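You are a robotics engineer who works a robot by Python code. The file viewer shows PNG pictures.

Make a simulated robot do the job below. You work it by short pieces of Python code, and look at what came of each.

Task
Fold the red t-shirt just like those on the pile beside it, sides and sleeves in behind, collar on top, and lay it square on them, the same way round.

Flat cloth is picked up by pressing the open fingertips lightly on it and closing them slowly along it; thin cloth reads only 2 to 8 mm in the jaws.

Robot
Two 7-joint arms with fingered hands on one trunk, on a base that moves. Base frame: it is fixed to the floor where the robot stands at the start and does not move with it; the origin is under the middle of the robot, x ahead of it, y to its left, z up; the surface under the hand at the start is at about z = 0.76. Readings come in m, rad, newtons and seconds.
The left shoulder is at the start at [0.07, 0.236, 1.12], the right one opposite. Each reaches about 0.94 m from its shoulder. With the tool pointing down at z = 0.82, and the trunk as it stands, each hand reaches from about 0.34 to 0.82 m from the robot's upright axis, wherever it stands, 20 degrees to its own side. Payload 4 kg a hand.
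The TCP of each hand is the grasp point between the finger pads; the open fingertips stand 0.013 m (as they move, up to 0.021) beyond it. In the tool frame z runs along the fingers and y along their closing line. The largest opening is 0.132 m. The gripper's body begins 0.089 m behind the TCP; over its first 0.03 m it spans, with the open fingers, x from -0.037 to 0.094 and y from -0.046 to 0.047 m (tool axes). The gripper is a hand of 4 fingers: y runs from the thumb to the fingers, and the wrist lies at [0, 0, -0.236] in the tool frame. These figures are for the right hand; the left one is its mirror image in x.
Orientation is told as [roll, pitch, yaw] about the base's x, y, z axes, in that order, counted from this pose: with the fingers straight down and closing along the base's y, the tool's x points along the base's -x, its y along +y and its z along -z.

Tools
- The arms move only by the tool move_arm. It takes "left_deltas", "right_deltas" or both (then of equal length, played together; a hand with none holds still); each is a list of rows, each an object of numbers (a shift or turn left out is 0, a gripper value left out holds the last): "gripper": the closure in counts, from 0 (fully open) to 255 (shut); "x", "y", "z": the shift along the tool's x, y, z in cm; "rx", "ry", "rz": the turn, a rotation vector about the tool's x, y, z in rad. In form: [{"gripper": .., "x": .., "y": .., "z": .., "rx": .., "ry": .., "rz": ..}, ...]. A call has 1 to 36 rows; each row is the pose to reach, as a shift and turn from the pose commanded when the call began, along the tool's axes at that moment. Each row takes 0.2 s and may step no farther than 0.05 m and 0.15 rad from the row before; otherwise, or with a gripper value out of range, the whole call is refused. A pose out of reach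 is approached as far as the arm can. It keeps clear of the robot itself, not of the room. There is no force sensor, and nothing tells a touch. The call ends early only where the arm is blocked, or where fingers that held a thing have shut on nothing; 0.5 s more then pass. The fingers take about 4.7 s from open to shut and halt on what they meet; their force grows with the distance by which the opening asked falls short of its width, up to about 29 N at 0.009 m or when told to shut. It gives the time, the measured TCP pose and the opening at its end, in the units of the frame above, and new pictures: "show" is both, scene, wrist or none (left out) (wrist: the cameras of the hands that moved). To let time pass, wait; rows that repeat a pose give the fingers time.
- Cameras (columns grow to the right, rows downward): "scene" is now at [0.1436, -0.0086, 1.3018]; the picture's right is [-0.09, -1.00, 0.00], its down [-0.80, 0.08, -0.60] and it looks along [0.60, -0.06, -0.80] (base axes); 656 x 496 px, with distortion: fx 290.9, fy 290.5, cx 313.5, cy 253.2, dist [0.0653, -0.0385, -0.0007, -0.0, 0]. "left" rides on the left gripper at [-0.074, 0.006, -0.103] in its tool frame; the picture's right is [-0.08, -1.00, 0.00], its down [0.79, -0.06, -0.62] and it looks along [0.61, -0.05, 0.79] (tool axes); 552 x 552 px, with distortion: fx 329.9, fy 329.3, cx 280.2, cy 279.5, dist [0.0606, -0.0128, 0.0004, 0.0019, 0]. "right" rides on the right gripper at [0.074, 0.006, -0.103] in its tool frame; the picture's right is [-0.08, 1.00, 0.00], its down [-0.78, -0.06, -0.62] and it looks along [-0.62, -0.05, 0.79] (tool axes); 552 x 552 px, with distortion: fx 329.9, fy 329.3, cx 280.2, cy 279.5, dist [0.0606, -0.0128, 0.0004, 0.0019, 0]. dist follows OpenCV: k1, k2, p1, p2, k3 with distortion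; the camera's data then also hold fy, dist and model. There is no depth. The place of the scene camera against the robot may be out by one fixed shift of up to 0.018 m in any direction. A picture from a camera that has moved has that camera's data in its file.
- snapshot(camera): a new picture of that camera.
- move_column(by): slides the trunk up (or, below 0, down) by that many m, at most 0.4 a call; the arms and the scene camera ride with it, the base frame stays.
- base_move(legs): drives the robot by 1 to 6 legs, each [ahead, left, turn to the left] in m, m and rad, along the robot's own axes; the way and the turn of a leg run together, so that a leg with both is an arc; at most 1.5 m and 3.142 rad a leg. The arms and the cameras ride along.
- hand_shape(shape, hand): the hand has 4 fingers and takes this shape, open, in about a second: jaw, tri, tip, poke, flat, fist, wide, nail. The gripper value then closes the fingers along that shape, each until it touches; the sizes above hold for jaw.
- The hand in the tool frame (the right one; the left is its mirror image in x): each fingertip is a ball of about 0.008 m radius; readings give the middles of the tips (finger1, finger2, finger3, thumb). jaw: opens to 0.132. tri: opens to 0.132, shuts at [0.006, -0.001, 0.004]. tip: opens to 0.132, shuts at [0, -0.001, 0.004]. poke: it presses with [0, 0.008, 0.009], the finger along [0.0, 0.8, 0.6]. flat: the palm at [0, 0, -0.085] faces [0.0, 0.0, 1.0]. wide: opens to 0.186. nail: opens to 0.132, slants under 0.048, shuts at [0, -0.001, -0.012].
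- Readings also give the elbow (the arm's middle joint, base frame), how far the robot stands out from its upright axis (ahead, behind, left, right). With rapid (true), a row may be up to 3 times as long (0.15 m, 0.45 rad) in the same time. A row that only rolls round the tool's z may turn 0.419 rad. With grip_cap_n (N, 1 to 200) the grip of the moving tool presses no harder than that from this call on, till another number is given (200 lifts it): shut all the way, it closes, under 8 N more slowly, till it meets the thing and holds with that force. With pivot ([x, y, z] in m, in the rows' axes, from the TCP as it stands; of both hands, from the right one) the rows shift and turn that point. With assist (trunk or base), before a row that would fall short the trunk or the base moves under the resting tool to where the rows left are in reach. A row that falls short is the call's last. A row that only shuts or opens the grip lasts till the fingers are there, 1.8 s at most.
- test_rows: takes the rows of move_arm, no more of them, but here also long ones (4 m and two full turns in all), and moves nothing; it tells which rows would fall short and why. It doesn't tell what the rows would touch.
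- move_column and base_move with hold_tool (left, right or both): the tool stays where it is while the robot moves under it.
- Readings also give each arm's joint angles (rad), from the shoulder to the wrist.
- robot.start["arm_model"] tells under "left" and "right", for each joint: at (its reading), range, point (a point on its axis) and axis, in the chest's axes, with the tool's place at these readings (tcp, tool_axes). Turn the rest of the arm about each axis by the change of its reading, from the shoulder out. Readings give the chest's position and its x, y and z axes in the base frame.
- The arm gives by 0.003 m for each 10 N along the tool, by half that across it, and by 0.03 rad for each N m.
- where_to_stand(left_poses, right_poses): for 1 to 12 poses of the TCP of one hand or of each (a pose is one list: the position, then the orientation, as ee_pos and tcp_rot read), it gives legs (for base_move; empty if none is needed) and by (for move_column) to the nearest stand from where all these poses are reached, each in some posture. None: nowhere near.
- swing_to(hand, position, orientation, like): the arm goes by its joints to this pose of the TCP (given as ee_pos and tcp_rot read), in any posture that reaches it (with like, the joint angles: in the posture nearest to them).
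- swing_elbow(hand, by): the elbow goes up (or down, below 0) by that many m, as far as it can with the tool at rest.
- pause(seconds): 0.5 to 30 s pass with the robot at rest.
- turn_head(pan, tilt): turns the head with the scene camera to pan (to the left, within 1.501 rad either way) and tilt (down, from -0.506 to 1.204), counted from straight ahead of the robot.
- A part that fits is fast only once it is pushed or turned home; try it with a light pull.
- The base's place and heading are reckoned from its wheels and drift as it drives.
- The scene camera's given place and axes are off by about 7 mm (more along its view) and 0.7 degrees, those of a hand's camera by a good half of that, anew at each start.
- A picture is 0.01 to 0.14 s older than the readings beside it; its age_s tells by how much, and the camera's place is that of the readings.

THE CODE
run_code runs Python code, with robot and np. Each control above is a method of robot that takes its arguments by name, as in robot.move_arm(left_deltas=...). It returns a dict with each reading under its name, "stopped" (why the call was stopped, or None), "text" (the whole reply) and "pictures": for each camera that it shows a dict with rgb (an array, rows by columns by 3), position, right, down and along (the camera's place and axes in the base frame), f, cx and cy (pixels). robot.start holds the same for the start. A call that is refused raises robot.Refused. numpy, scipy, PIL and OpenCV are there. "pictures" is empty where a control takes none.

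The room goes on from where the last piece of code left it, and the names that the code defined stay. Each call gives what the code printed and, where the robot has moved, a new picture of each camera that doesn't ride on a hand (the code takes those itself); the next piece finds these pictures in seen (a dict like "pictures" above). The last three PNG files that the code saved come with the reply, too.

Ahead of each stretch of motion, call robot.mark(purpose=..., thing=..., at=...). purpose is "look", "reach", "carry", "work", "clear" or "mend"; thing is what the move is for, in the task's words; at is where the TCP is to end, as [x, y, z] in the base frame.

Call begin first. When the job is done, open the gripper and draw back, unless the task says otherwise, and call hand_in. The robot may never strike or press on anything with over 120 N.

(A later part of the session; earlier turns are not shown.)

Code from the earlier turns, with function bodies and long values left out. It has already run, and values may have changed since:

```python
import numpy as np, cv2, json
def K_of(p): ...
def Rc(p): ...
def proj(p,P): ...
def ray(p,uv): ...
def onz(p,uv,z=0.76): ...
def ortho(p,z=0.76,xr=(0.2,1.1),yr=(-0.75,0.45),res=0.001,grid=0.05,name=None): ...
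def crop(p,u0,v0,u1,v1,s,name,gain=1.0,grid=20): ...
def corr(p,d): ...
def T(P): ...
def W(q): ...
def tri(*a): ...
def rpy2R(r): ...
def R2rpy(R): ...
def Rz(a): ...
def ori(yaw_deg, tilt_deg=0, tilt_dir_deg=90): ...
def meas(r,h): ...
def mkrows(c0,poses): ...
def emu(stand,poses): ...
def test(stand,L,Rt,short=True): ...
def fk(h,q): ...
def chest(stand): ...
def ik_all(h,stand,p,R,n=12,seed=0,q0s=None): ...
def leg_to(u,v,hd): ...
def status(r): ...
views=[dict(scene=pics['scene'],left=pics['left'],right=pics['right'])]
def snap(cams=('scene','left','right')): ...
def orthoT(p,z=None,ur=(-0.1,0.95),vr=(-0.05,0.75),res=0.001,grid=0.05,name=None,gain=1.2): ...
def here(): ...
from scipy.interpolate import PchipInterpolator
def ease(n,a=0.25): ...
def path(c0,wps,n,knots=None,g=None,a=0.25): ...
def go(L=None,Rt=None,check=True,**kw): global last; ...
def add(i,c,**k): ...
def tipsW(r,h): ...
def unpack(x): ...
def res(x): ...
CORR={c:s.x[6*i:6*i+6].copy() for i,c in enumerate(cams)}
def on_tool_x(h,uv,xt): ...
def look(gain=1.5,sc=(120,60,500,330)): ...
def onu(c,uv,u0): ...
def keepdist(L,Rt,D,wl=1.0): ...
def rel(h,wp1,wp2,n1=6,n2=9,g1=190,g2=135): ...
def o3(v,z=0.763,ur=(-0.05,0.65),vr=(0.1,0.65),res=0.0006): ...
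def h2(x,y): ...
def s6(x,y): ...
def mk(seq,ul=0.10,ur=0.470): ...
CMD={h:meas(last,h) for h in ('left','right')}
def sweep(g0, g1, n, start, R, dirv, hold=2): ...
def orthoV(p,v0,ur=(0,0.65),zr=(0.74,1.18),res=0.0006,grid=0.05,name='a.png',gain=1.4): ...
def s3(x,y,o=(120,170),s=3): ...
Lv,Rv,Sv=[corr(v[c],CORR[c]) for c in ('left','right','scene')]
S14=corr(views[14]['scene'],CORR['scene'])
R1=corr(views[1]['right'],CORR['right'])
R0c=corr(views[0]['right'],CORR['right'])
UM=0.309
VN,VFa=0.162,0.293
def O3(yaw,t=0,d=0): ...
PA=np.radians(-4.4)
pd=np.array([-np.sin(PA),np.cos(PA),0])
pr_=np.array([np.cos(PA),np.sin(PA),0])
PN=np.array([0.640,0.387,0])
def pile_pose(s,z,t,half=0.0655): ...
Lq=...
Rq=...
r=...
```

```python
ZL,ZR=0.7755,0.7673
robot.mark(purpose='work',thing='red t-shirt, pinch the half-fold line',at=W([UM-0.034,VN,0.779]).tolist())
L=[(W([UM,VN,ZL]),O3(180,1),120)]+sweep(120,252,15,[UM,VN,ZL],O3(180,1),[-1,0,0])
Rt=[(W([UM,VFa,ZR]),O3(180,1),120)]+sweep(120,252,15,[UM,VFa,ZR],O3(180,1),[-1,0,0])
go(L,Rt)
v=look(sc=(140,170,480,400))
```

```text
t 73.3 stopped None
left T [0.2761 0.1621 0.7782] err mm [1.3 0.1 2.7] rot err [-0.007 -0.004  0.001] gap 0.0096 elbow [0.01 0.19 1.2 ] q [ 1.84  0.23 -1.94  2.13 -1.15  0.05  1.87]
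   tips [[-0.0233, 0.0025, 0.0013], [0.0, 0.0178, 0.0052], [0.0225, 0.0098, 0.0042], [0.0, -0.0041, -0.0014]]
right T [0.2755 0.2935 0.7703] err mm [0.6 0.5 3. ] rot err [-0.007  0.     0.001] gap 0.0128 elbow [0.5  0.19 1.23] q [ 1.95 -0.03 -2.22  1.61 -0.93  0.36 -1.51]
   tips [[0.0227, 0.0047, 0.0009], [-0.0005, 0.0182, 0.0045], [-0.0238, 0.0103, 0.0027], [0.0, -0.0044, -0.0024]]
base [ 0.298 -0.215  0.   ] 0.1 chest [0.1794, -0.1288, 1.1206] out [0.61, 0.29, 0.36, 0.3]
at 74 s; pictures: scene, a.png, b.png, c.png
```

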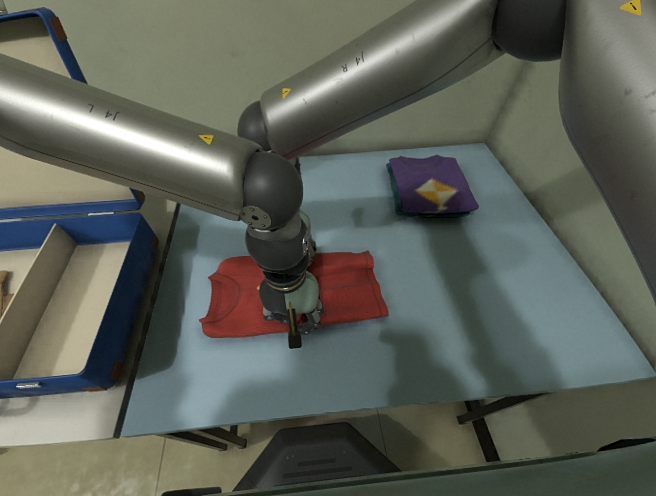

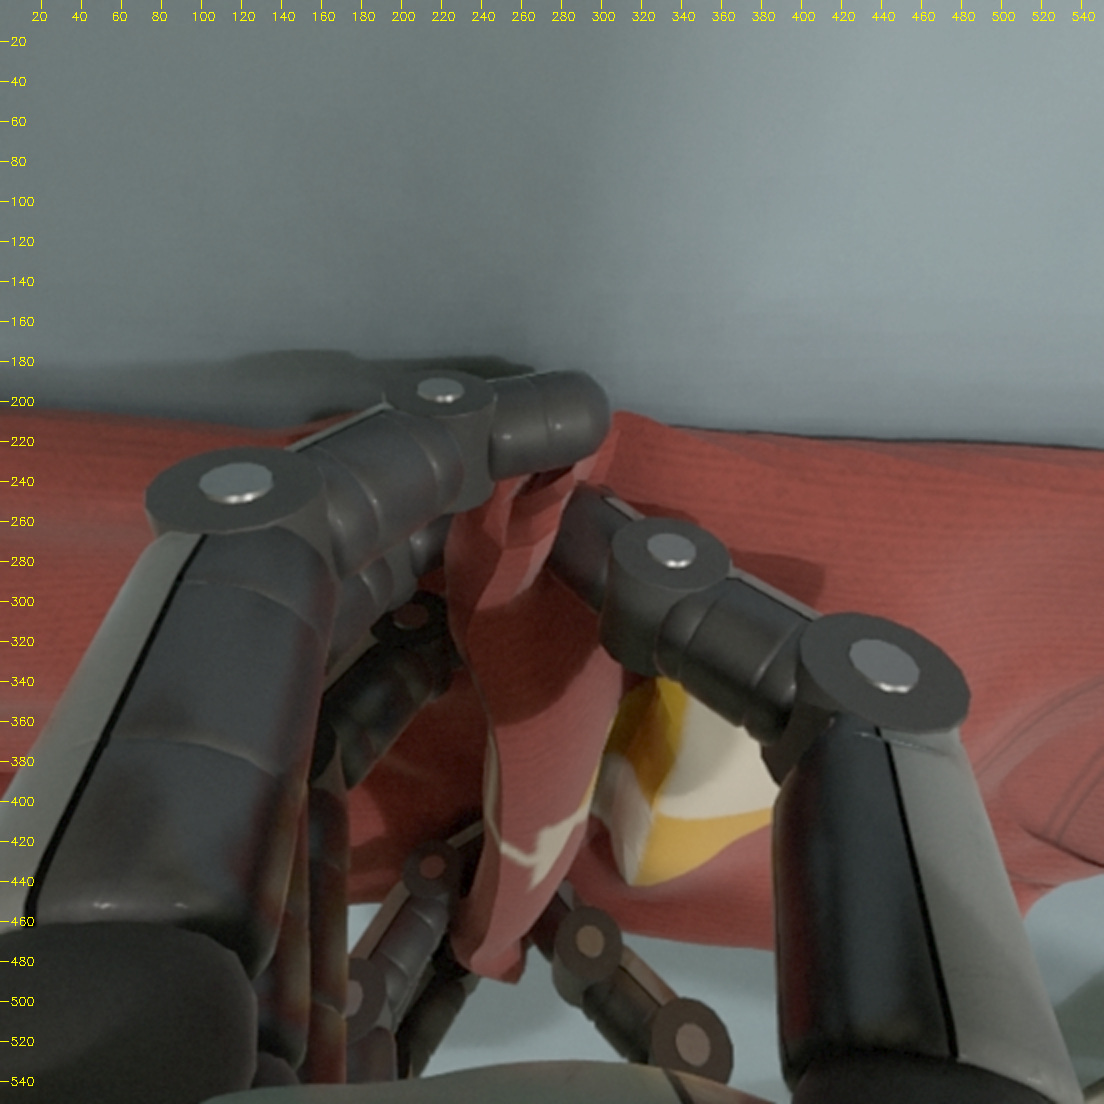

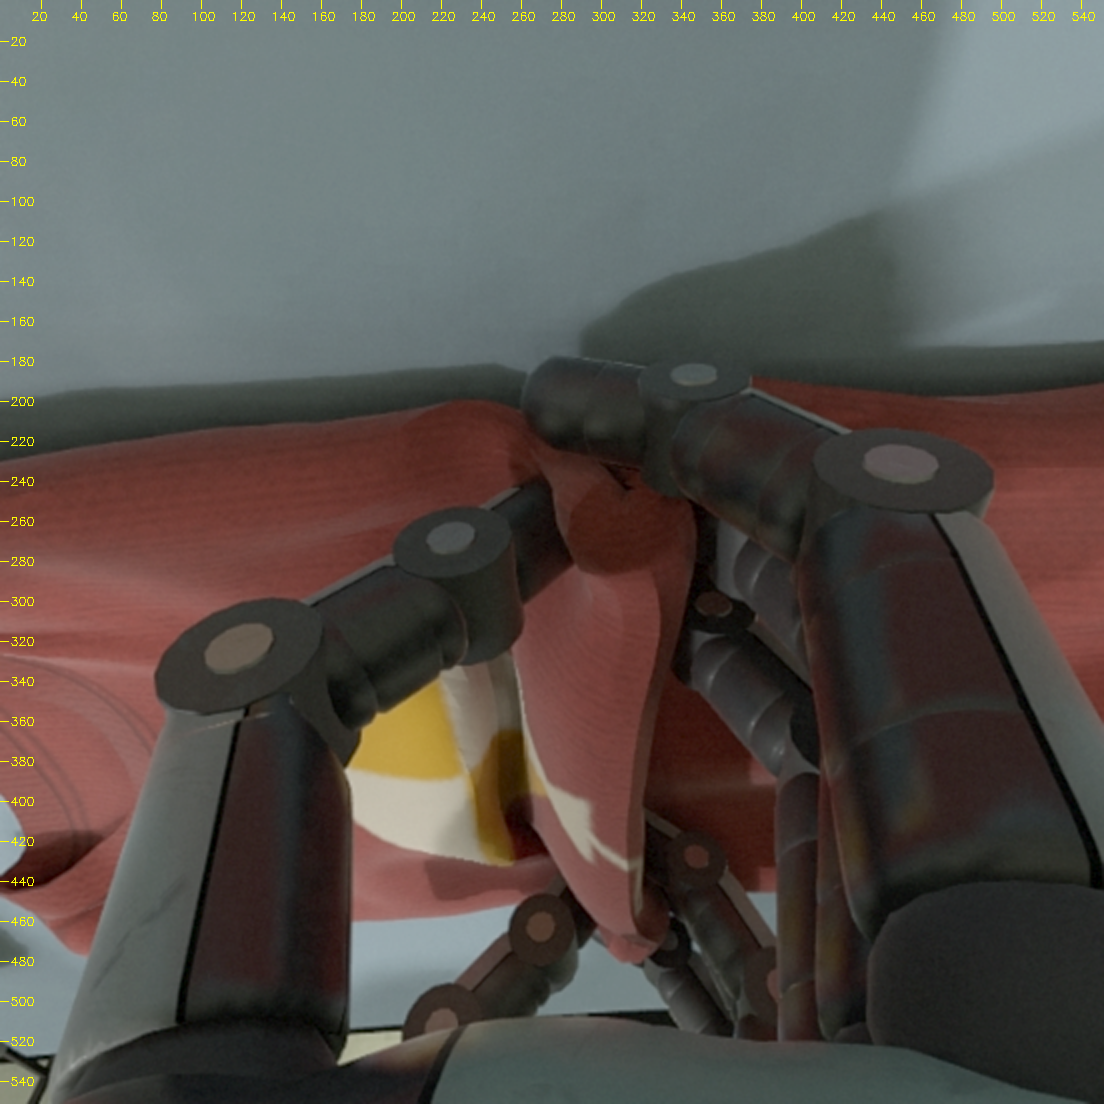

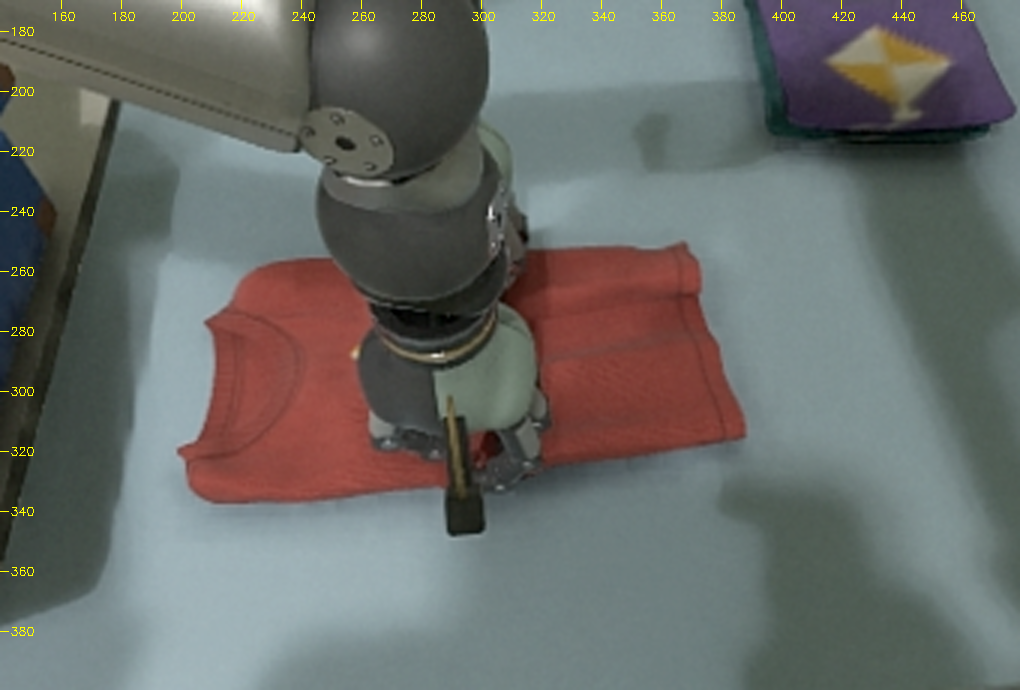

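```python
robot.mark(purpose='work',thing='red t-shirt, fold the lower half in behind',at=W([0.14,VN,1.03]).tolist())
n=22
wp=[(0.272,0.797,1),(0.218,0.868,-15),(0.140,0.960,-30),(0.140,1.030,-35)]
L=path(CMD['left'],[(W([a,VN,z]),O3(180,t)) for a,z,t in wp],n,a=0.25)
Rt=path(CMD['right'],[(W([a,VFa+0.001,z-0.008]),O3(180,t)) for a,z,t in wp],n,a=0.25)
r=go(L,Rt)
if r: v=look(sc=(60,100,480,400))
```

```text
t 78.7 stopped None
left T [0.1401 0.1625 1.0298] err mm [ 0.1  0.5 -0.2] rot err [-0.001 -0.002 -0.001] gap 0.008 elbow [0.1  0.01 1.43] q [ 2.74 -0.03 -2.17  2.12 -1.29  0.92  1.56]
   tips [[-0.0233, -0.0006, -0.0014], [0.0002, 0.0168, 0.0051], [0.023, 0.0094, 0.0027], [0.0, -0.0041, -0.0014]]
right T [0.1402 0.2944 1.0218] err mm [ 0.2  0.4 -0.2] rot err [-0.004  0.001 -0.001] gap 0.0077 elbow [0.59 0.16 1.29] q [ 2.1   0.25 -1.8   1.67 -0.74  0.5  -1.4 ]
   tips [[0.0239, -0.0008, -0.0014], [0.0003, 0.0174, 0.0065], [-0.0226, 0.0096, 0.0028], [-0.0011, -0.0028, -0.0006]]
base [ 0.298 -0.215  0.   ] 0.1 chest [0.1799, -0.1287, 1.1212] out [0.61, 0.29, 0.3, 0.36]
at 79 s; pictures: scene, a.png, b.png, c.png
```

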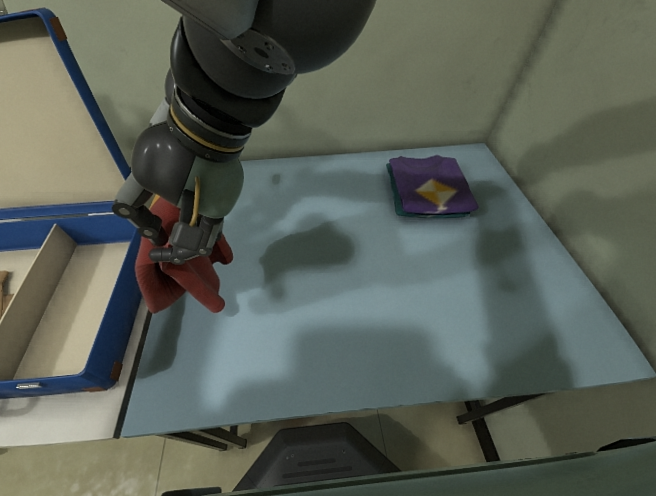

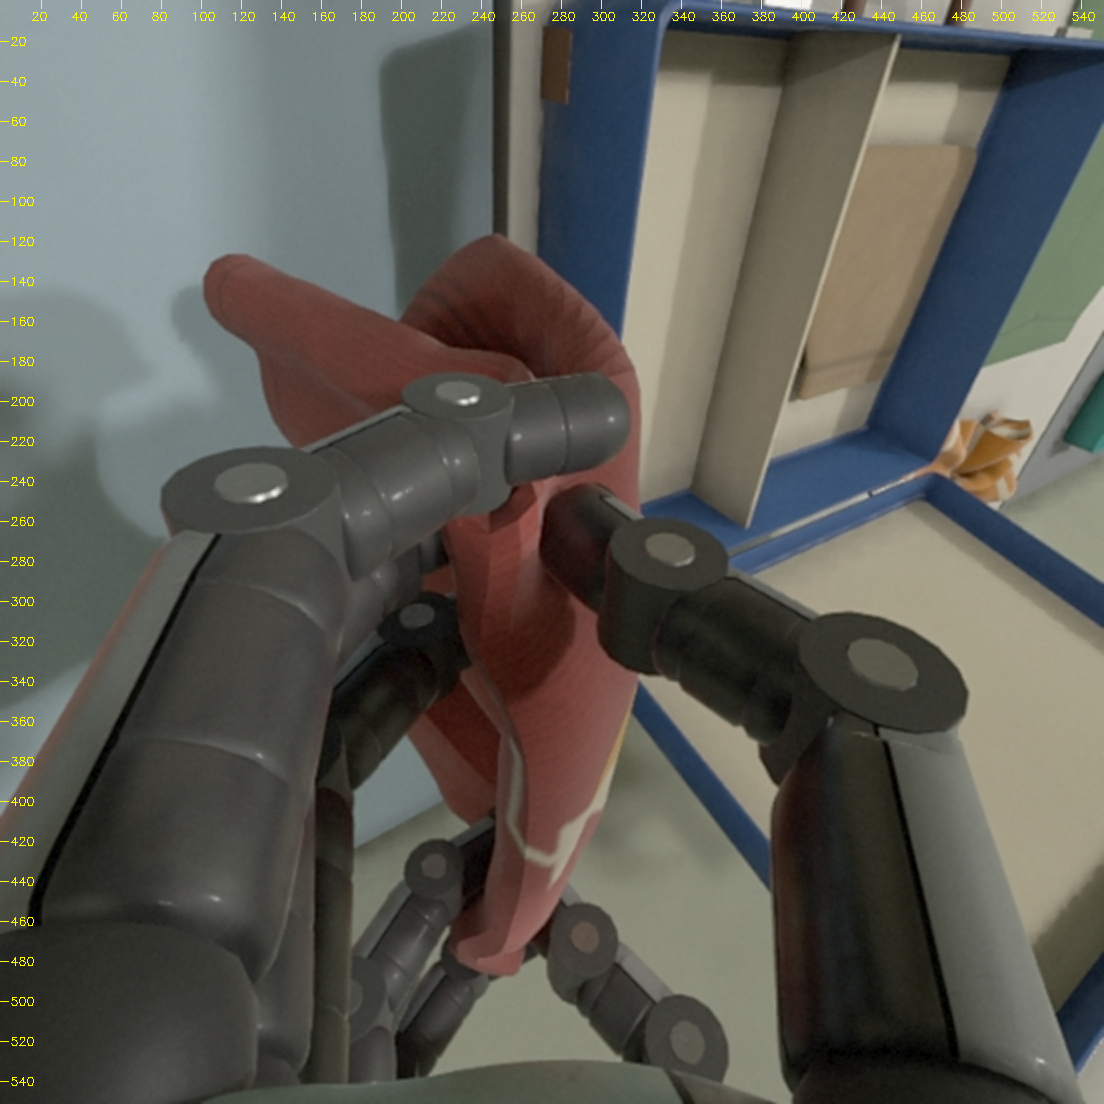

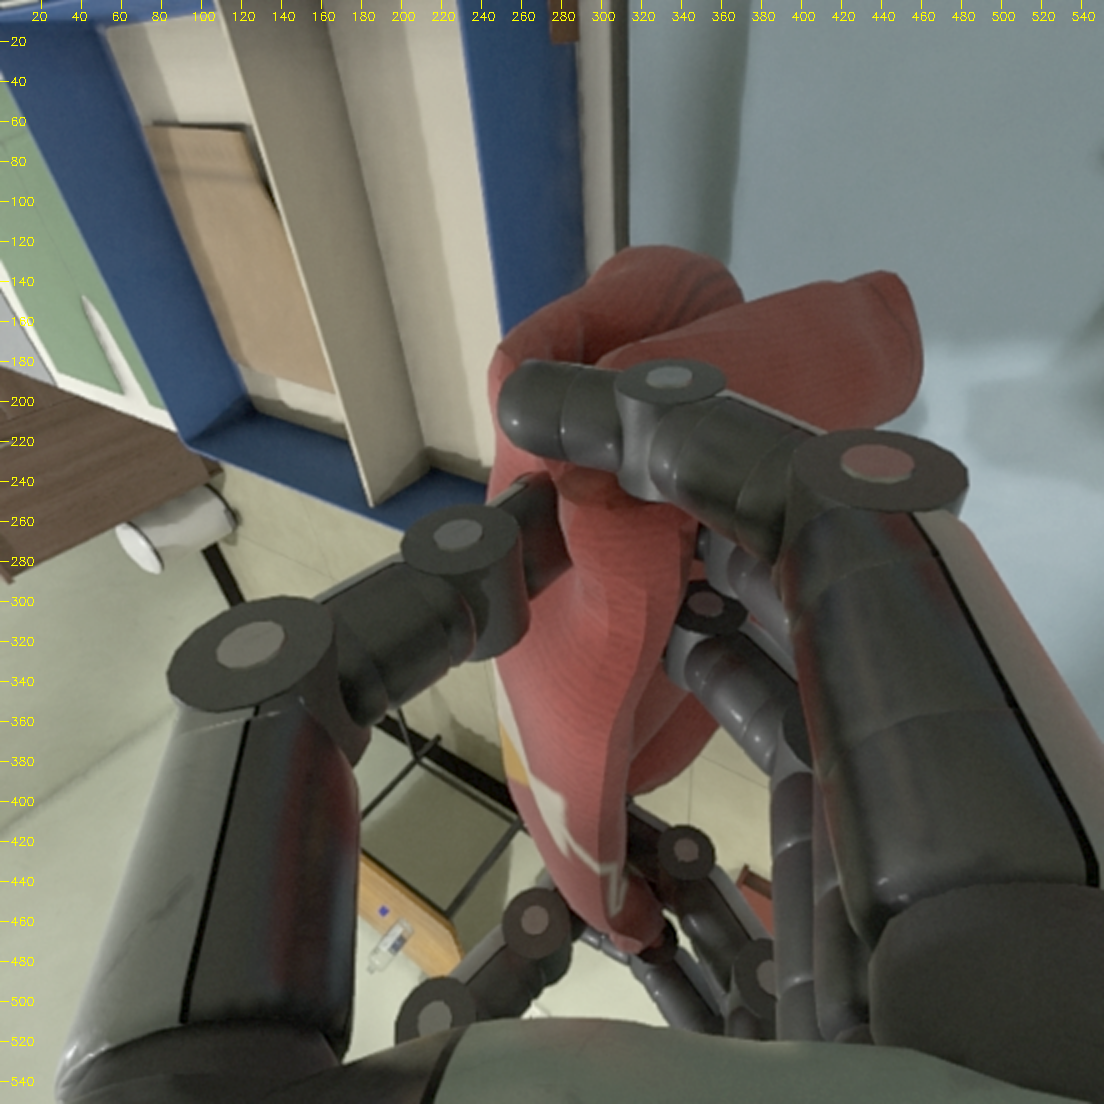

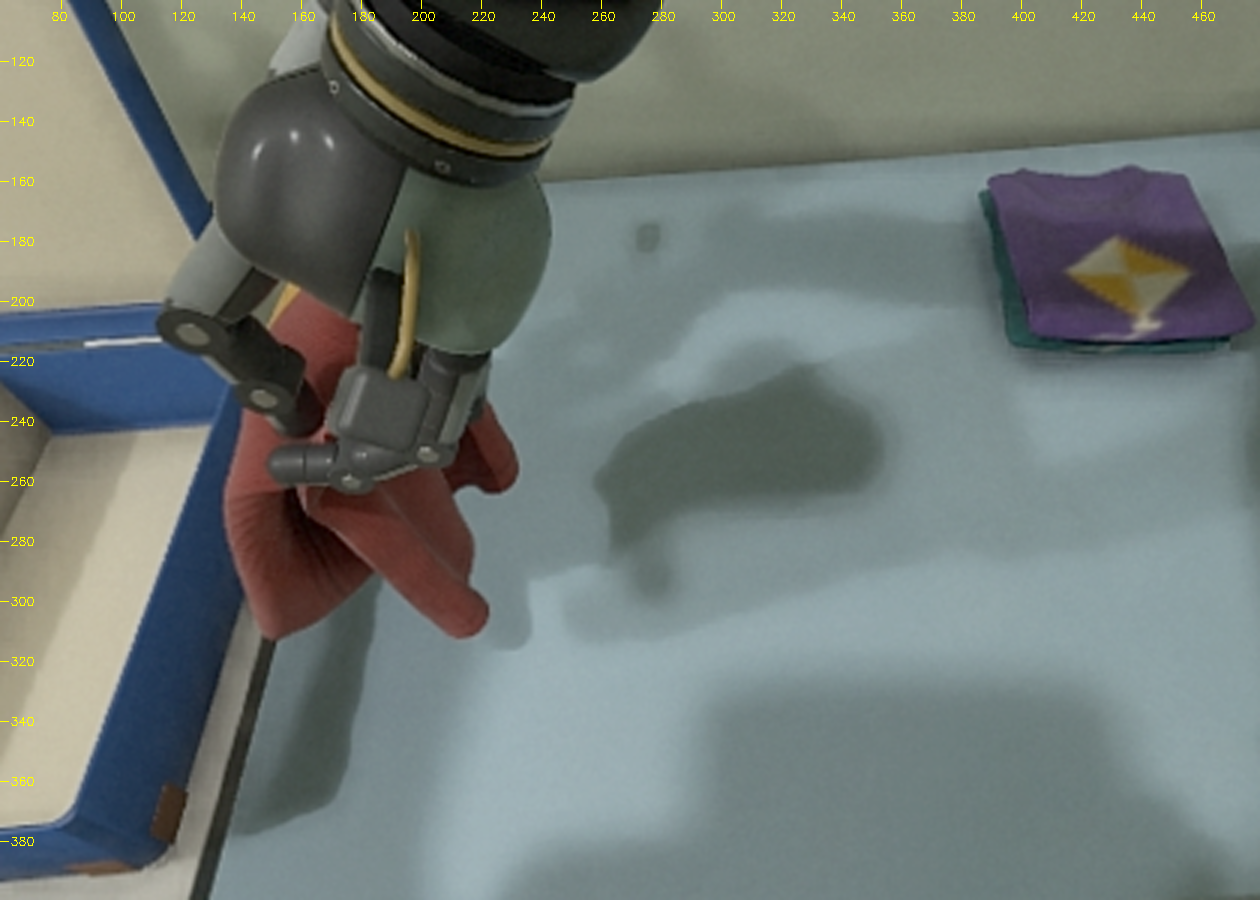

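```python
robot.mark(purpose='carry',thing='red t-shirt',at=W([0.575,0.41,0.825]).tolist())
leg=leg_to(0.31,-0.19,-25); print(leg)
last=robot.base_move(legs=[leg])
CMD={h:meas(last,h) for h in ('left','right')}
status(last)
v=look(sc=(60,100,480,400))
```

```text
[0.027689965167522333, -0.006248227929253482, -0.4380593155664654]
t 81.2 stopped None
left T [0.3241 0.2193 1.0297] err mm [0. 0. 0.] rot err [0. 0. 0.] gap 0.007 elbow [0.22 0.1  1.43] q [ 2.74 -0.03 -2.17  2.12 -1.29  0.92  1.56]
   tips [[-0.0233, -0.0028, -0.0009], [0.0002, 0.0168, 0.0051], [0.023, 0.0094, 0.0027], [-0.0008, -0.0033, -0.0003]]
right T [0.38   0.3388 1.0218] err mm [0. 0. 0.] rot err [0. 0. 0.] gap 0.007 elbow [0.73 0.03 1.29] q [ 2.1   0.25 -1.8   1.67 -0.73  0.49 -1.4 ]
   tips [[0.0239, -0.0008, -0.0014], [0.0003, 0.0174, 0.0065], [-0.0224, 0.0083, 0.0033], [-0.0011, -0.0028, -0.0006]]
base [ 0.307 -0.188  0.   ] -24.8 chest [0.2081, -0.1353, 1.1212] out [0.61, 0.29, 0.3, 0.36]
at 82 s; pictures: scene, a.png, b.png, c.png
```

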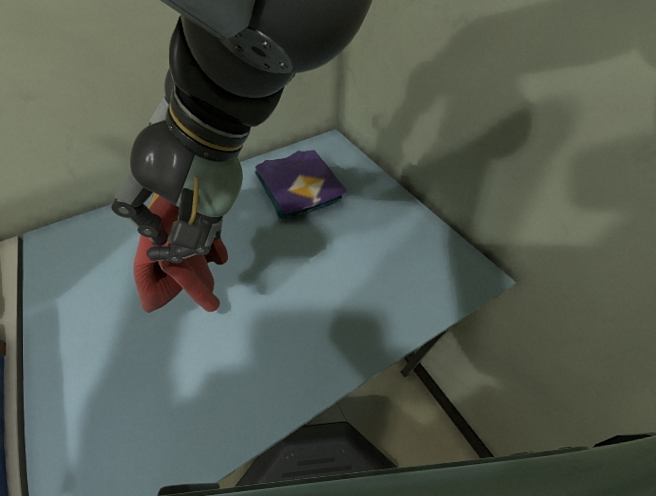

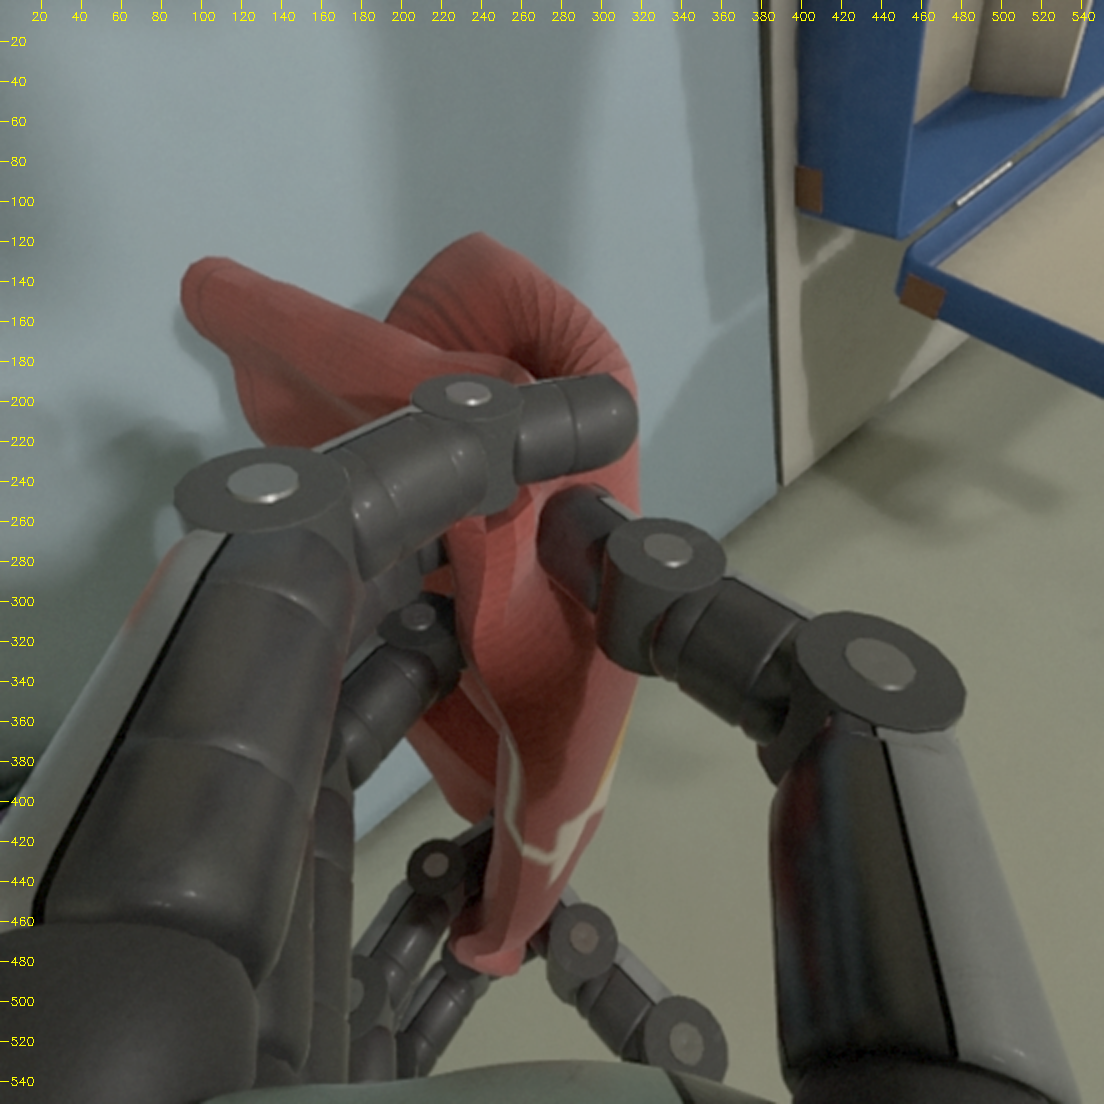

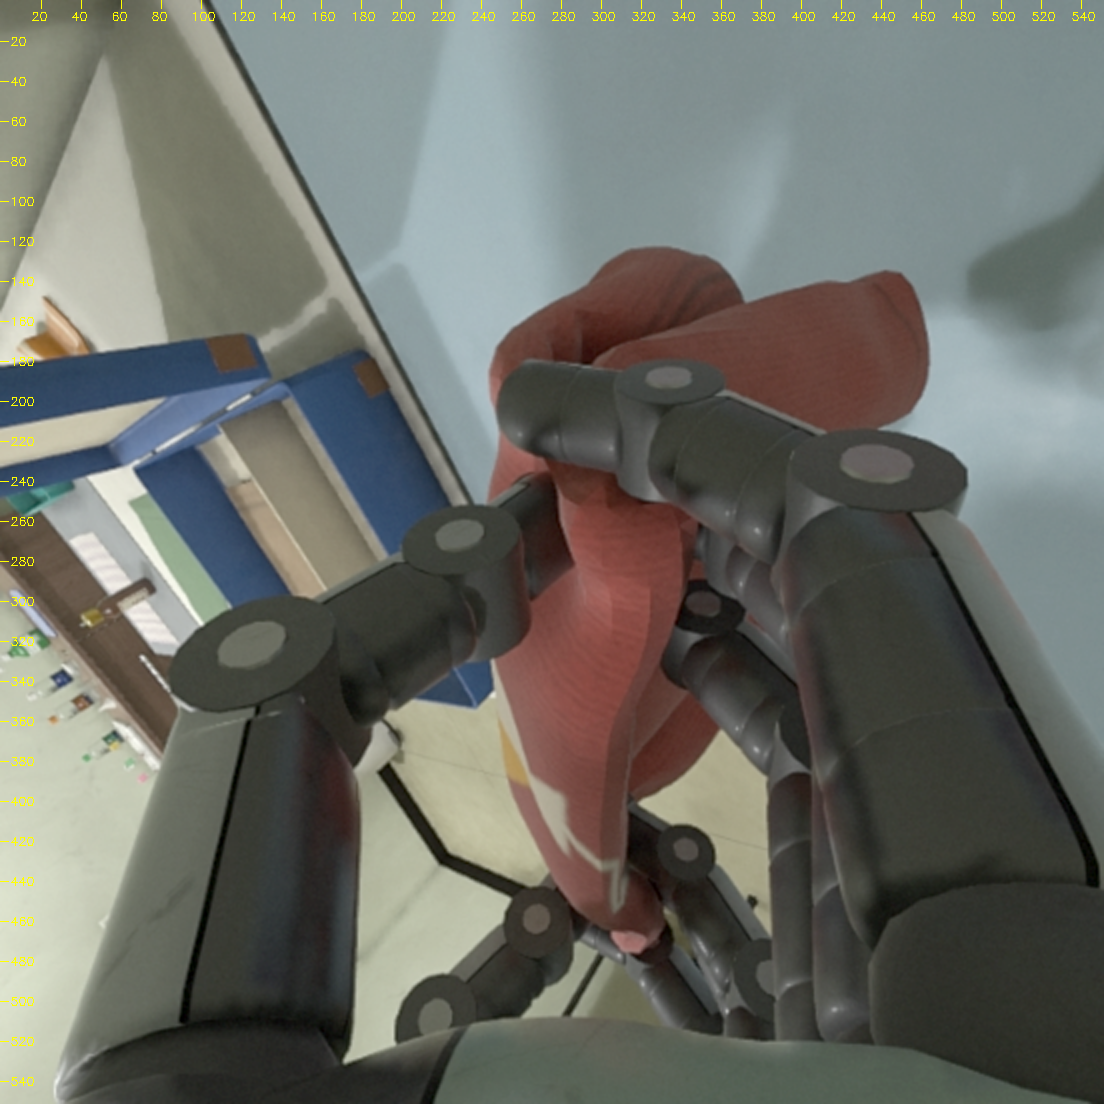

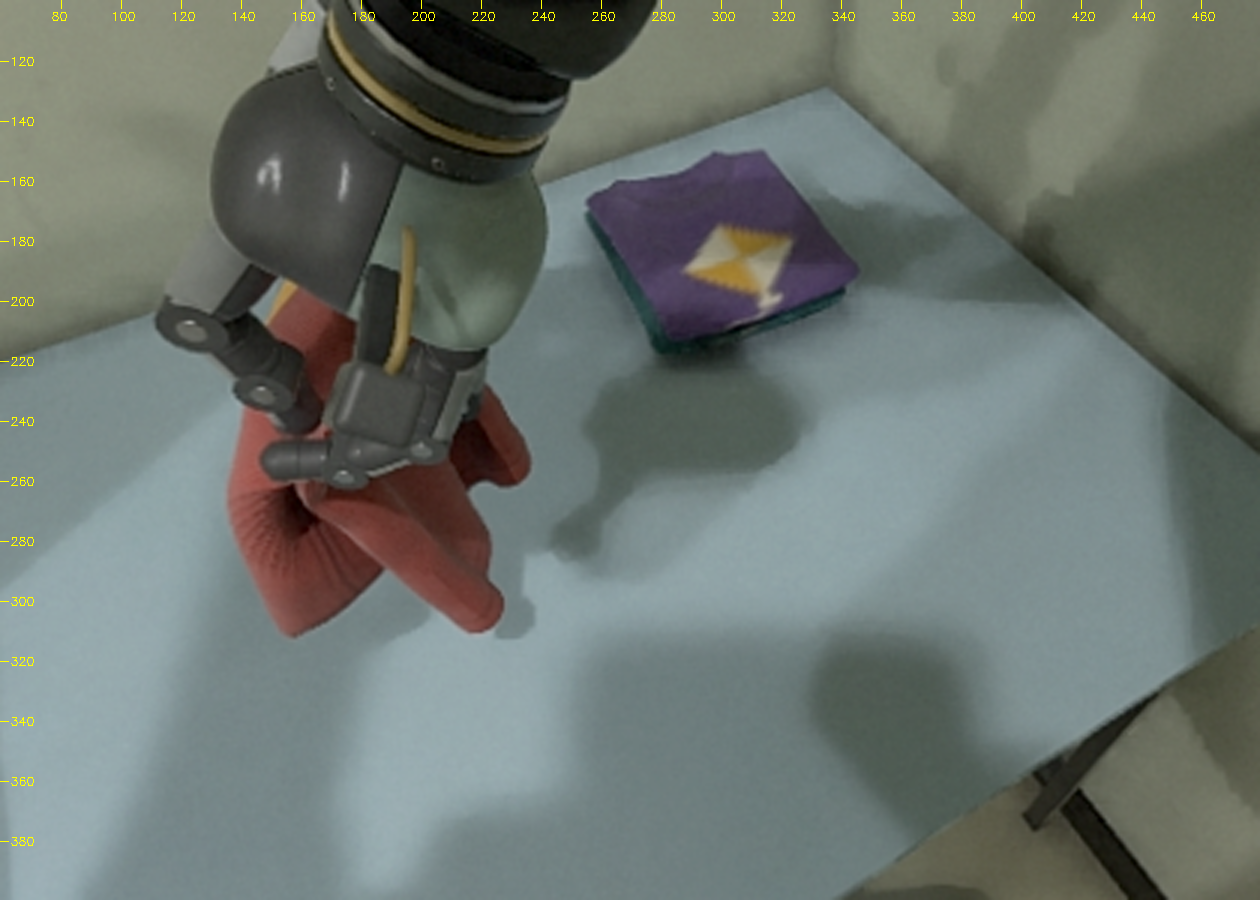

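```python
Lv,Rv,Sv=[corr(v[c],CORR[c]) for c in ('left','right','scene')]
pl,pr=T(CMD['left'][0]),T(CMD['right'][0]); mid=(pl+pr)/2; ax=(pr-pl); ax[2]=0; ax/=np.linalg.norm(ax); fw=np.array([-ax[1],ax[0],0])
def loc(X): d=T(X)-mid; return np.array([d@ax,d@fw,d[2]])
o=(60,100)
for n,a in dict(hemL=[(Lv,h2(195,280)),(Sv,s3(490,622,o))],shoulderL=[(Lv,h2(478,234)),(Sv,s3(293,635,o))],hemR=[(Rv,h2(888,274)),(Sv,s3(524,470,o))],hemL2=[(Lv,h2(240,395)),(Sv,s3(488,550,o))]).items():
    X,e=tri(*a); print(n,'(right, forward, up) from the hands',loc(X),e)
orthoT(Sv,z=0.79,ur=(0.48,0.92),vr=(0.30,0.70),res=0.0004,name='a.png',gain=1.7,grid=0.02)
for sm in (0.22,0.24,0.26):
  for t0 in (45,55,65):
    seq=[pile_pose(0.1,1.04,40),pile_pose(sm,1.02,t0),pile_pose(sm,0.98,t0),pile_pose(0.12,0.91,(t0+38)/2),pile_pose(0.025,0.825,38),pile_pose(-0.02,0.84,30)]
    print(sm,t0,end=' '); test(here(),[a for a,b in seq],[b for a,b in seq])
```

```text
hemL (right, forward, up) from the hands [-0.0678 -0.0239 -0.1695] [np.float64(2.9), np.float64(1.2)]
shoulderL (right, forward, up) from the hands [-0.0839  0.0613 -0.1344] [np.float64(2.1), np.float64(1.1)]
hemR (right, forward, up) from the hands [ 0.0565 -0.0183 -0.2002] [np.float64(11.3), np.float64(3.8)]
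hemL2 (right, forward, up) from the hands [-0.0355 -0.0238 -0.1486] [np.float64(0.3), np.float64(0.1)]
0.22 45 (np.float64(0.307348848031123), np.float64(-0.1877631329161089), np.float64(-24.767418350329777), 0) every row is in reach
0.22 55 (np.float64(0.307348848031123), np.float64(-0.1877631329161089), np.float64(-24.767418350329777), 0) every row is in reach
0.22 65 (np.float64(0.307348848031123), np.float64(-0.1877631329161089), np.float64(-24.767418350329777), 0) every row is in reach
0.24 45 (np.float64(0.307348848031123), np.float64(-0.1877631329161089), np.float64(-24.767418350329777), 0) right hand would fall short: row 2, 3 (row 2: the arm would meet the other arm; short by 0.01 m and 0.0 rad; another posture of th
0.24 55 (np.float64(0.307348848031123), np.float64(-0.1877631329161089), np.float64(-24.767418350329777), 0) every row is in reach
0.24 65 (np.float64(0.307348848031123), np.float64(-0.1877631329161089), np.float64(-24.767418350329777), 0) every row is in reach
0.26 45 (np.float64(0.307348848031123), np.float64(-0.1877631329161089), np.float64(-24.767418350329777), 0) left hand would fall short: row 2, 3 (row 2: joint 3 at its end (1 is at the shoulder); short by 0.019 m and 0.017 rad; another po | right hand would fall short: row 2, 3 (row 2: the arm would meet the other arm; short by 0.038 m and 0.017 rad; another posture of
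0.26 55 (np.float64(0.307348848031123), np.float64(-0.1877631329161089), np.float64(-24.767418350329777), 0) every row is in reach
0.26 65 (np.float64(0.307348848031123), np.float64(-0.1877631329161089), np.float64(-24.767418350329777), 0) every row is in reach
at 83 s; pictures: scene, a.png
```

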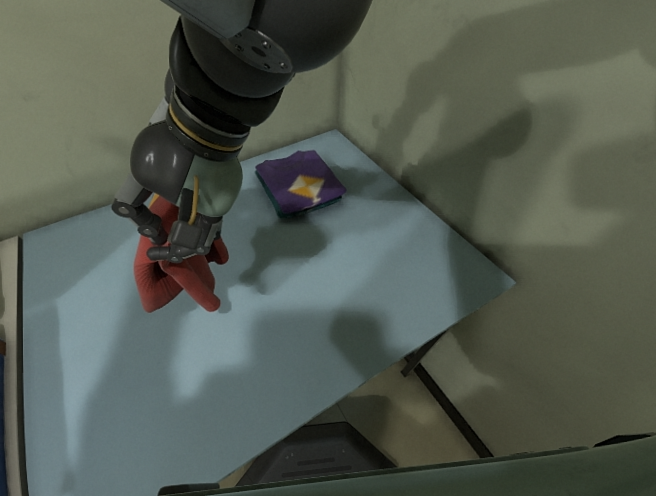

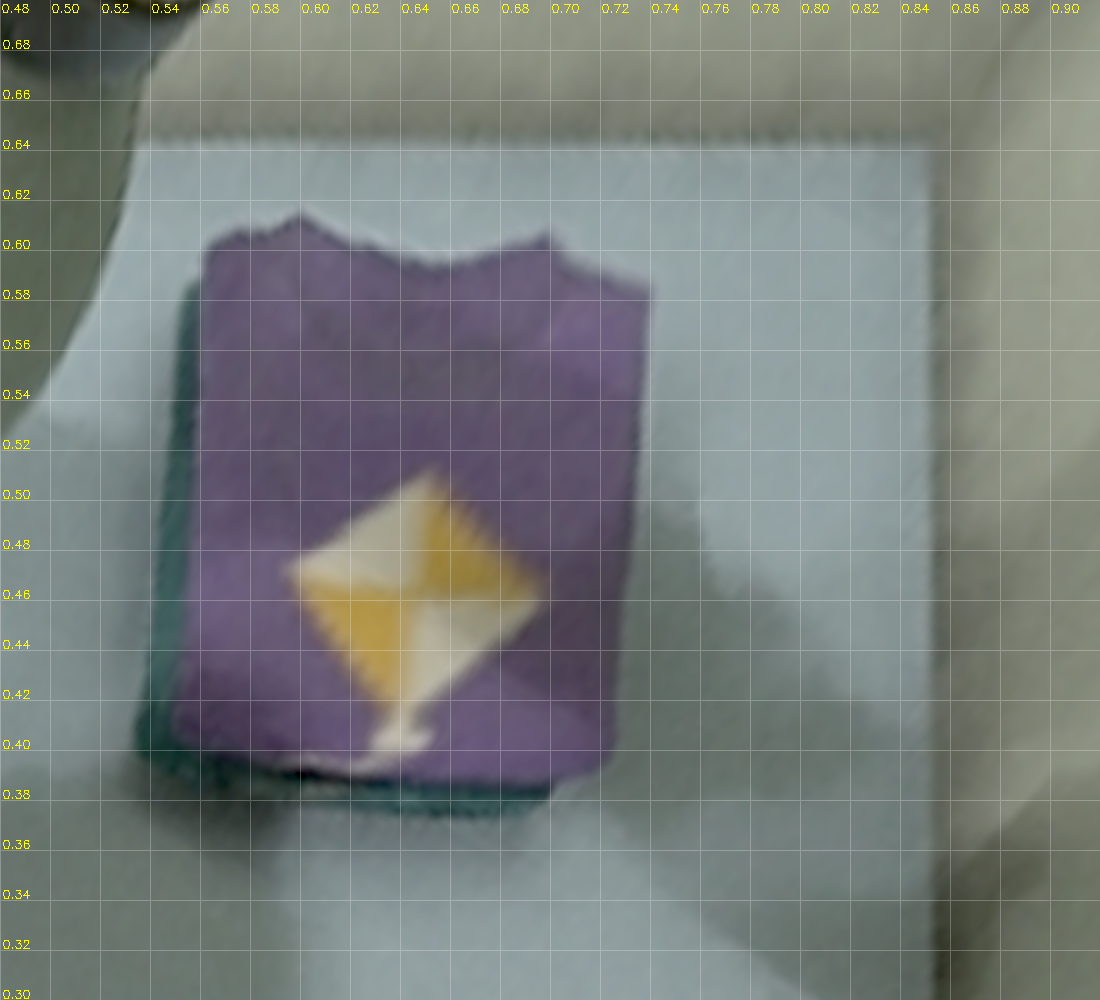

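```python
PN=np.array([0.637,0.389,0]); HALF=np.linalg.norm((pr-pl)[:2])/2; print(HALF, mid, np.degrees(np.arctan2(ax[1],ax[0])))
def pair(c,ang,t,half=None,dz=0.004,g=None):
    half=HALF if half is None else half
    a=np.radians(ang); rr=np.array([np.cos(a),np.sin(a),0]); R=ori(90+ang,t,90+ang); c=np.array(c,float)
    return (W(c-half*rr+[0,0,dz]),R,g),(W(c+half*rr-[0,0,dz]),R,g)
def pairpath(states,n,knots=None,a=0.25):
    S=np.array(states,float)
    if knots is None:
        d=np.maximum(np.linalg.norm(np.diff(S[:,:3],axis=0),axis=1),0.15*np.radians(np.abs(np.diff(S[:,3:5],axis=0)).max(1))); knots=np.r_[0,np.cumsum(d)]/d.sum()
    X=PchipInterpolator(knots,S)(np.clip(ease(n,a),0,1))
    P=[pair(x[:3],x[3],x[4],x[5]) for x in X]
    return [p[0] for p in P],[p[1] for p in P]
PAd=np.degrees(PA)
def ps(s,z,t,half=None,du=0): return list(PN+s*pd+du*pr_+[0,0,z])+[PAd,t,HALF if half is None else half]
ST=list(mid)+[np.degrees(np.arctan2(ax[1],ax[0])),35,HALF]
end=ps(0.205,1.012,48,HALF+0.001)
L,Rt=pairpath([ST,[0.53,0.41,1.03,24,42,HALF],end],26,a=0.35)
robot.mark(purpose='carry',thing='red t-shirt',at=pile_pose(0.03,0.82,38)[0][0].tolist())
r=go(L,Rt)
if r: ST=end; v=look(sc=(160,40,440,260))
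```

```text
0.06595786533841135 [0.3521 0.279  1.0257] 64.96717775524279
t 89.1 stopped None
left T [0.5871 0.5982 1.0156] err mm [ 1.2 -0.3 -0.4] rot err [ 0.    -0.     0.003] gap 0.0045 elbow [0.31 0.24 1.25] q [ 2.   -0.1  -2.14  0.85 -1.16 -0.1  -0.25]
   tips [[-0.0227, -0.0043, -0.0004], [-0.0002, 0.0179, 0.0074], [0.023, 0.0078, 0.0039], [-0.0003, -0.0022, -0.0009]]
right T [0.7194 0.5891 1.0078] err mm [-0.1  0.8 -0.2] rot err [-0.004  0.001 -0.001] gap 0.0064 elbow [0.72 0.07 1.22] q [ 1.88  0.18 -1.94  0.89 -0.74  0.08 -1.06]
   tips [[0.0239, -0.0008, -0.0014], [0.0003, 0.0174, 0.0065], [-0.0224, 0.0083, 0.0033], [0.0005, -0.0021, -0.0008]]
base [ 0.307 -0.188  0.   ] -24.8 chest [0.21, -0.1356, 1.1214] out [0.9, 0.29, 0.3, 0.36]
at 89 s; pictures: scene, a.png, b.png, c.png
```

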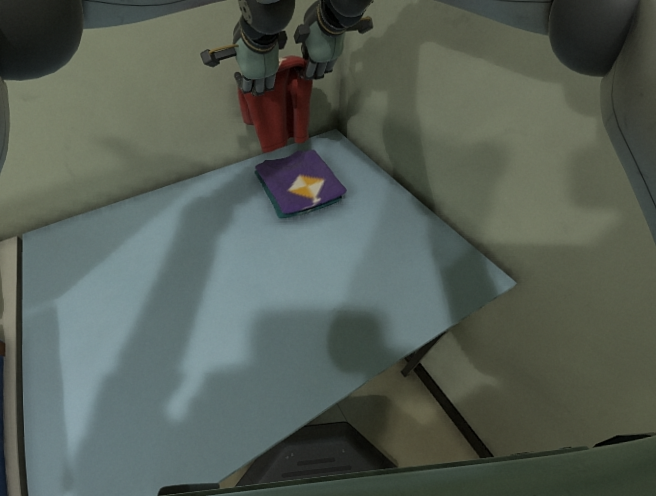

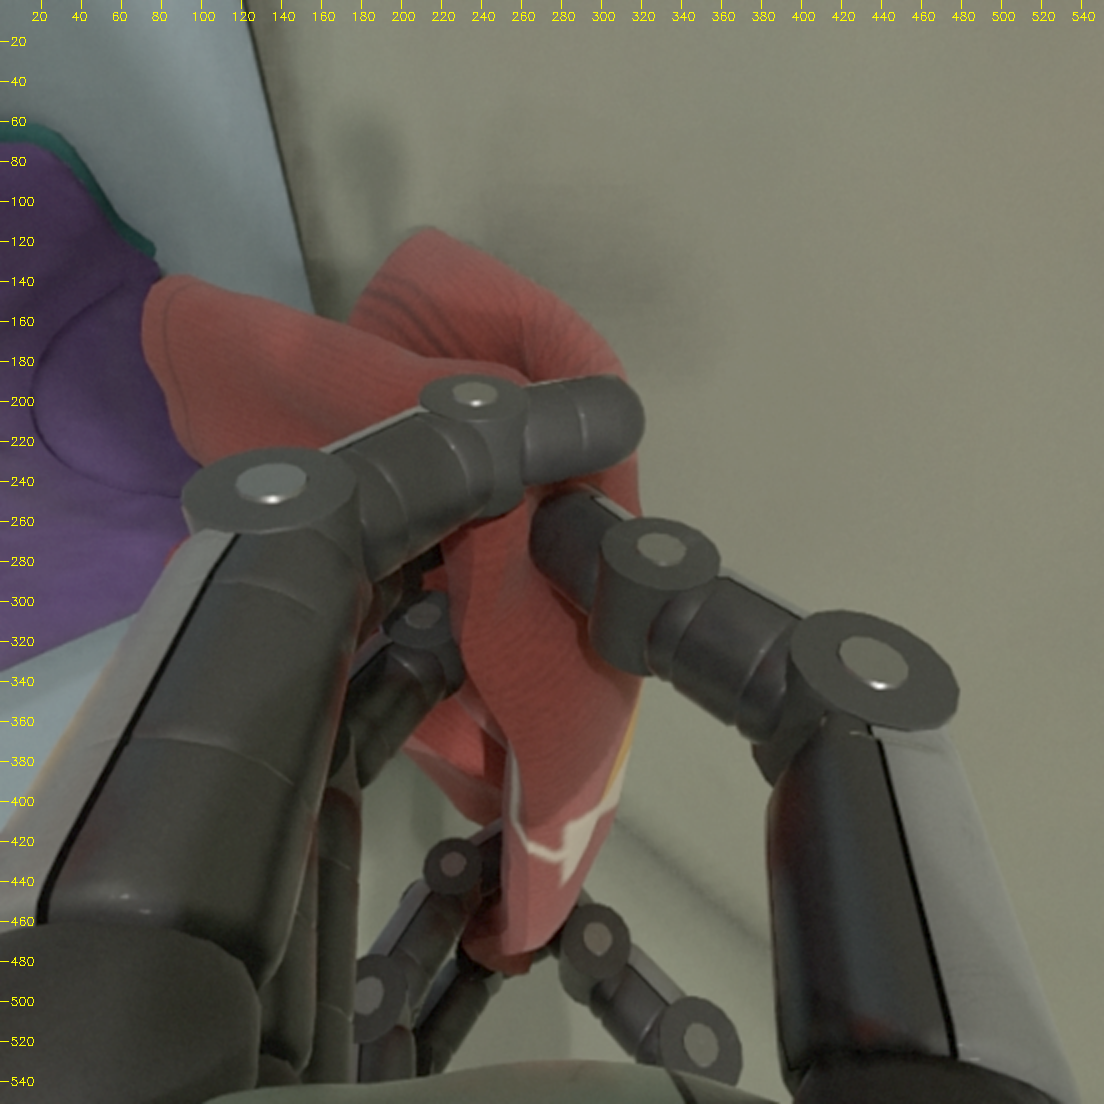

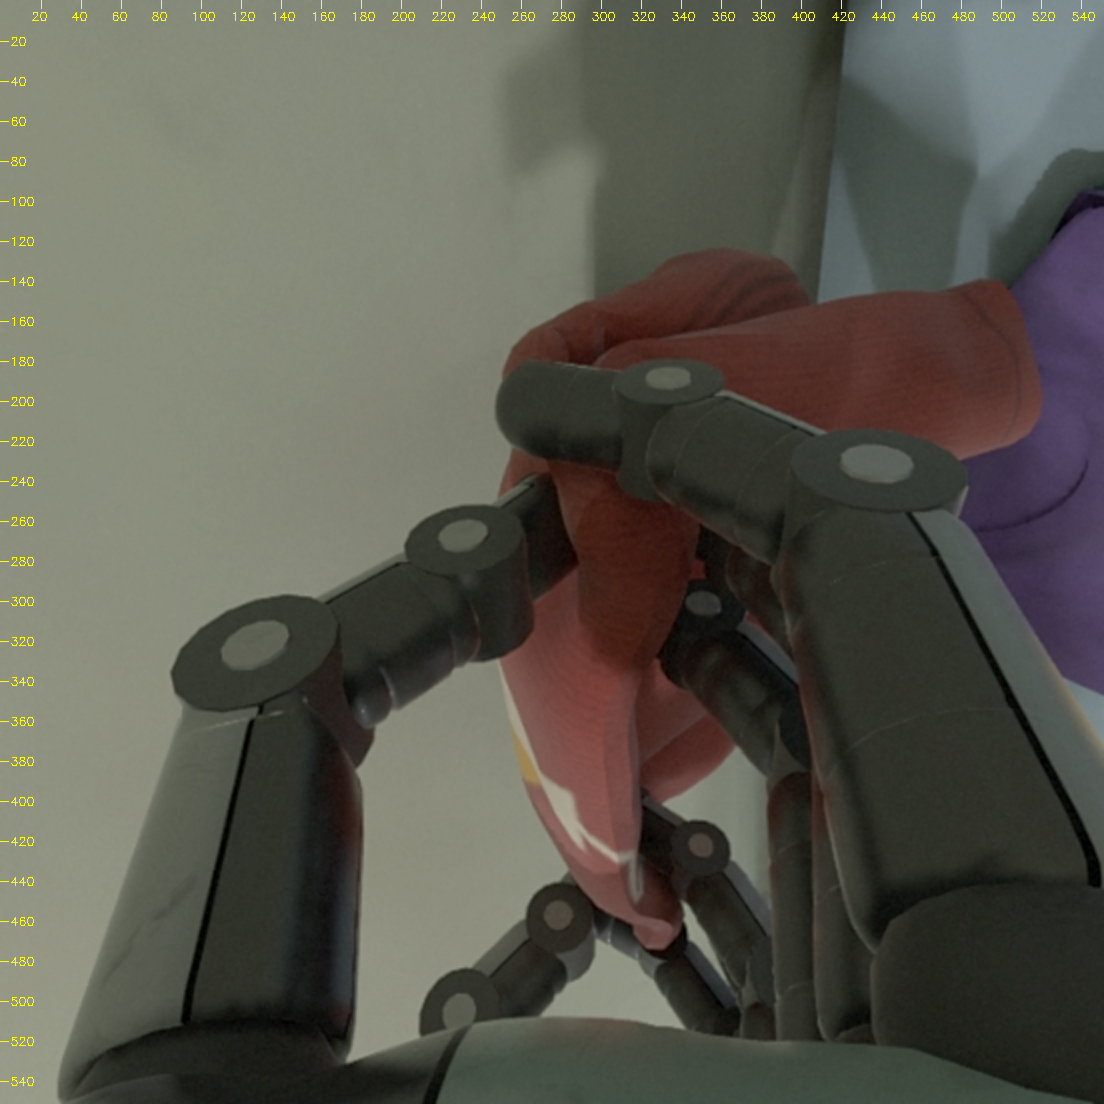

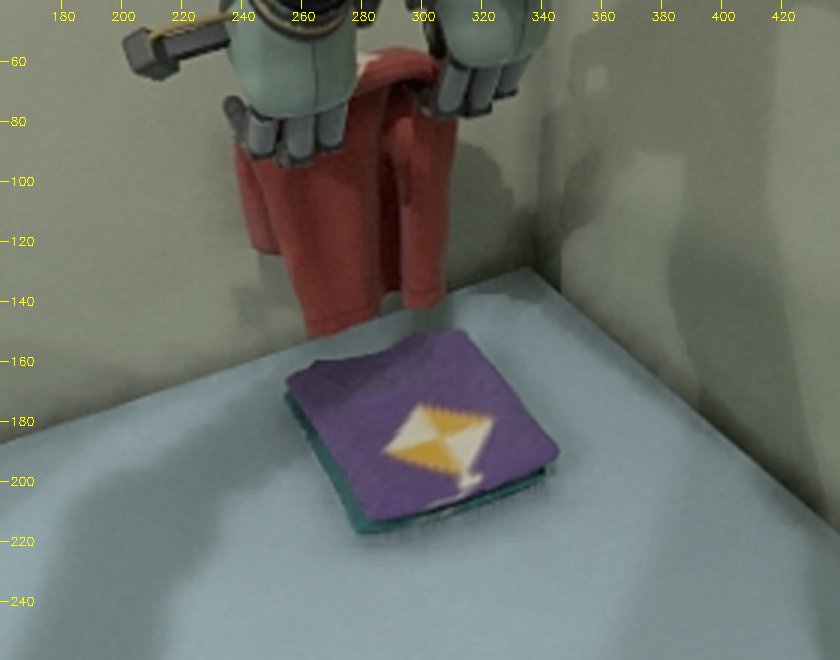

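```python
Lv,Rv,Sv=[corr(v[c],CORR[c]) for c in ('left','right','scene')]
def PL(X): d=T(X)-PN; return np.stack([d@pr_,d@pd,d[...,2]],-1)
o=(160,40)
for n,a in dict(hemL=[(Lv,h2(165,280)),(Sv,s3(309,335,o))],shoulderL=[(Lv,h2(430,228)),(Sv,s3(254,250,o))],hemR=[(Rv,h2(1000,283)),(Sv,s3(444,297,o))],hemR2=[(Rv,h2(1035,428)),(Sv,s3(408,307,o))]).items():
    X,e=tri(*a); print(n,'(right, along, z) in pile axes',PL(X),e)
print('purple far edge by hand cams',PL(onz(Lv,[h2(160,275),h2(60,150)],0.787)),PL(onz(Rv,[h2(1085,215),h2(1015,285)],0.787)))
print('table far edge',T(onz(Lv,[h2(243,5),h2(310,310)],0.76)),T(onz(Rv,[h2(843,5),h2(818,290)],0.76)))
crop(v['scene'],225,45,335,165,9,'c.png',1.9)
crop(v['left'],170,170,340,340,6,'a.png',1.8); crop(views[-2]['left'],170,170,340,340,6,'b.png',1.8)
```

```text
hemL (right, along, z) in pile axes [-0.0601  0.2148  0.8224] [np.float64(1.7), np.float64(0.4)]
shoulderL (right, along, z) in pile axes [-0.0758  0.2975  0.8619] [np.float64(3.1), np.float64(0.8)]
hemR (right, along, z) in pile axes [0.0662 0.1963 0.8339] [np.float64(0.8), np.float64(0.1)]
hemR2 (right, along, z) in pile axes [0.0256 0.1735 0.8464] [np.float64(10.3), np.float64(2.1)]
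purple far edge by hand cams [[-0.0529  0.2257  0.787 ]
 [-0.0934  0.2072  0.787 ]] [[0.0756 0.1924 0.787 ]
 [0.052  0.2052 0.787 ]]
table far edge [[0.5247 0.6911 0.76  ]
 [0.6394 0.6886 0.76  ]] [[0.7956 0.6826 0.76  ]
 [0.6896 0.6811 0.76  ]]
at 89 s; pictures: c.png, a.png, b.png
```

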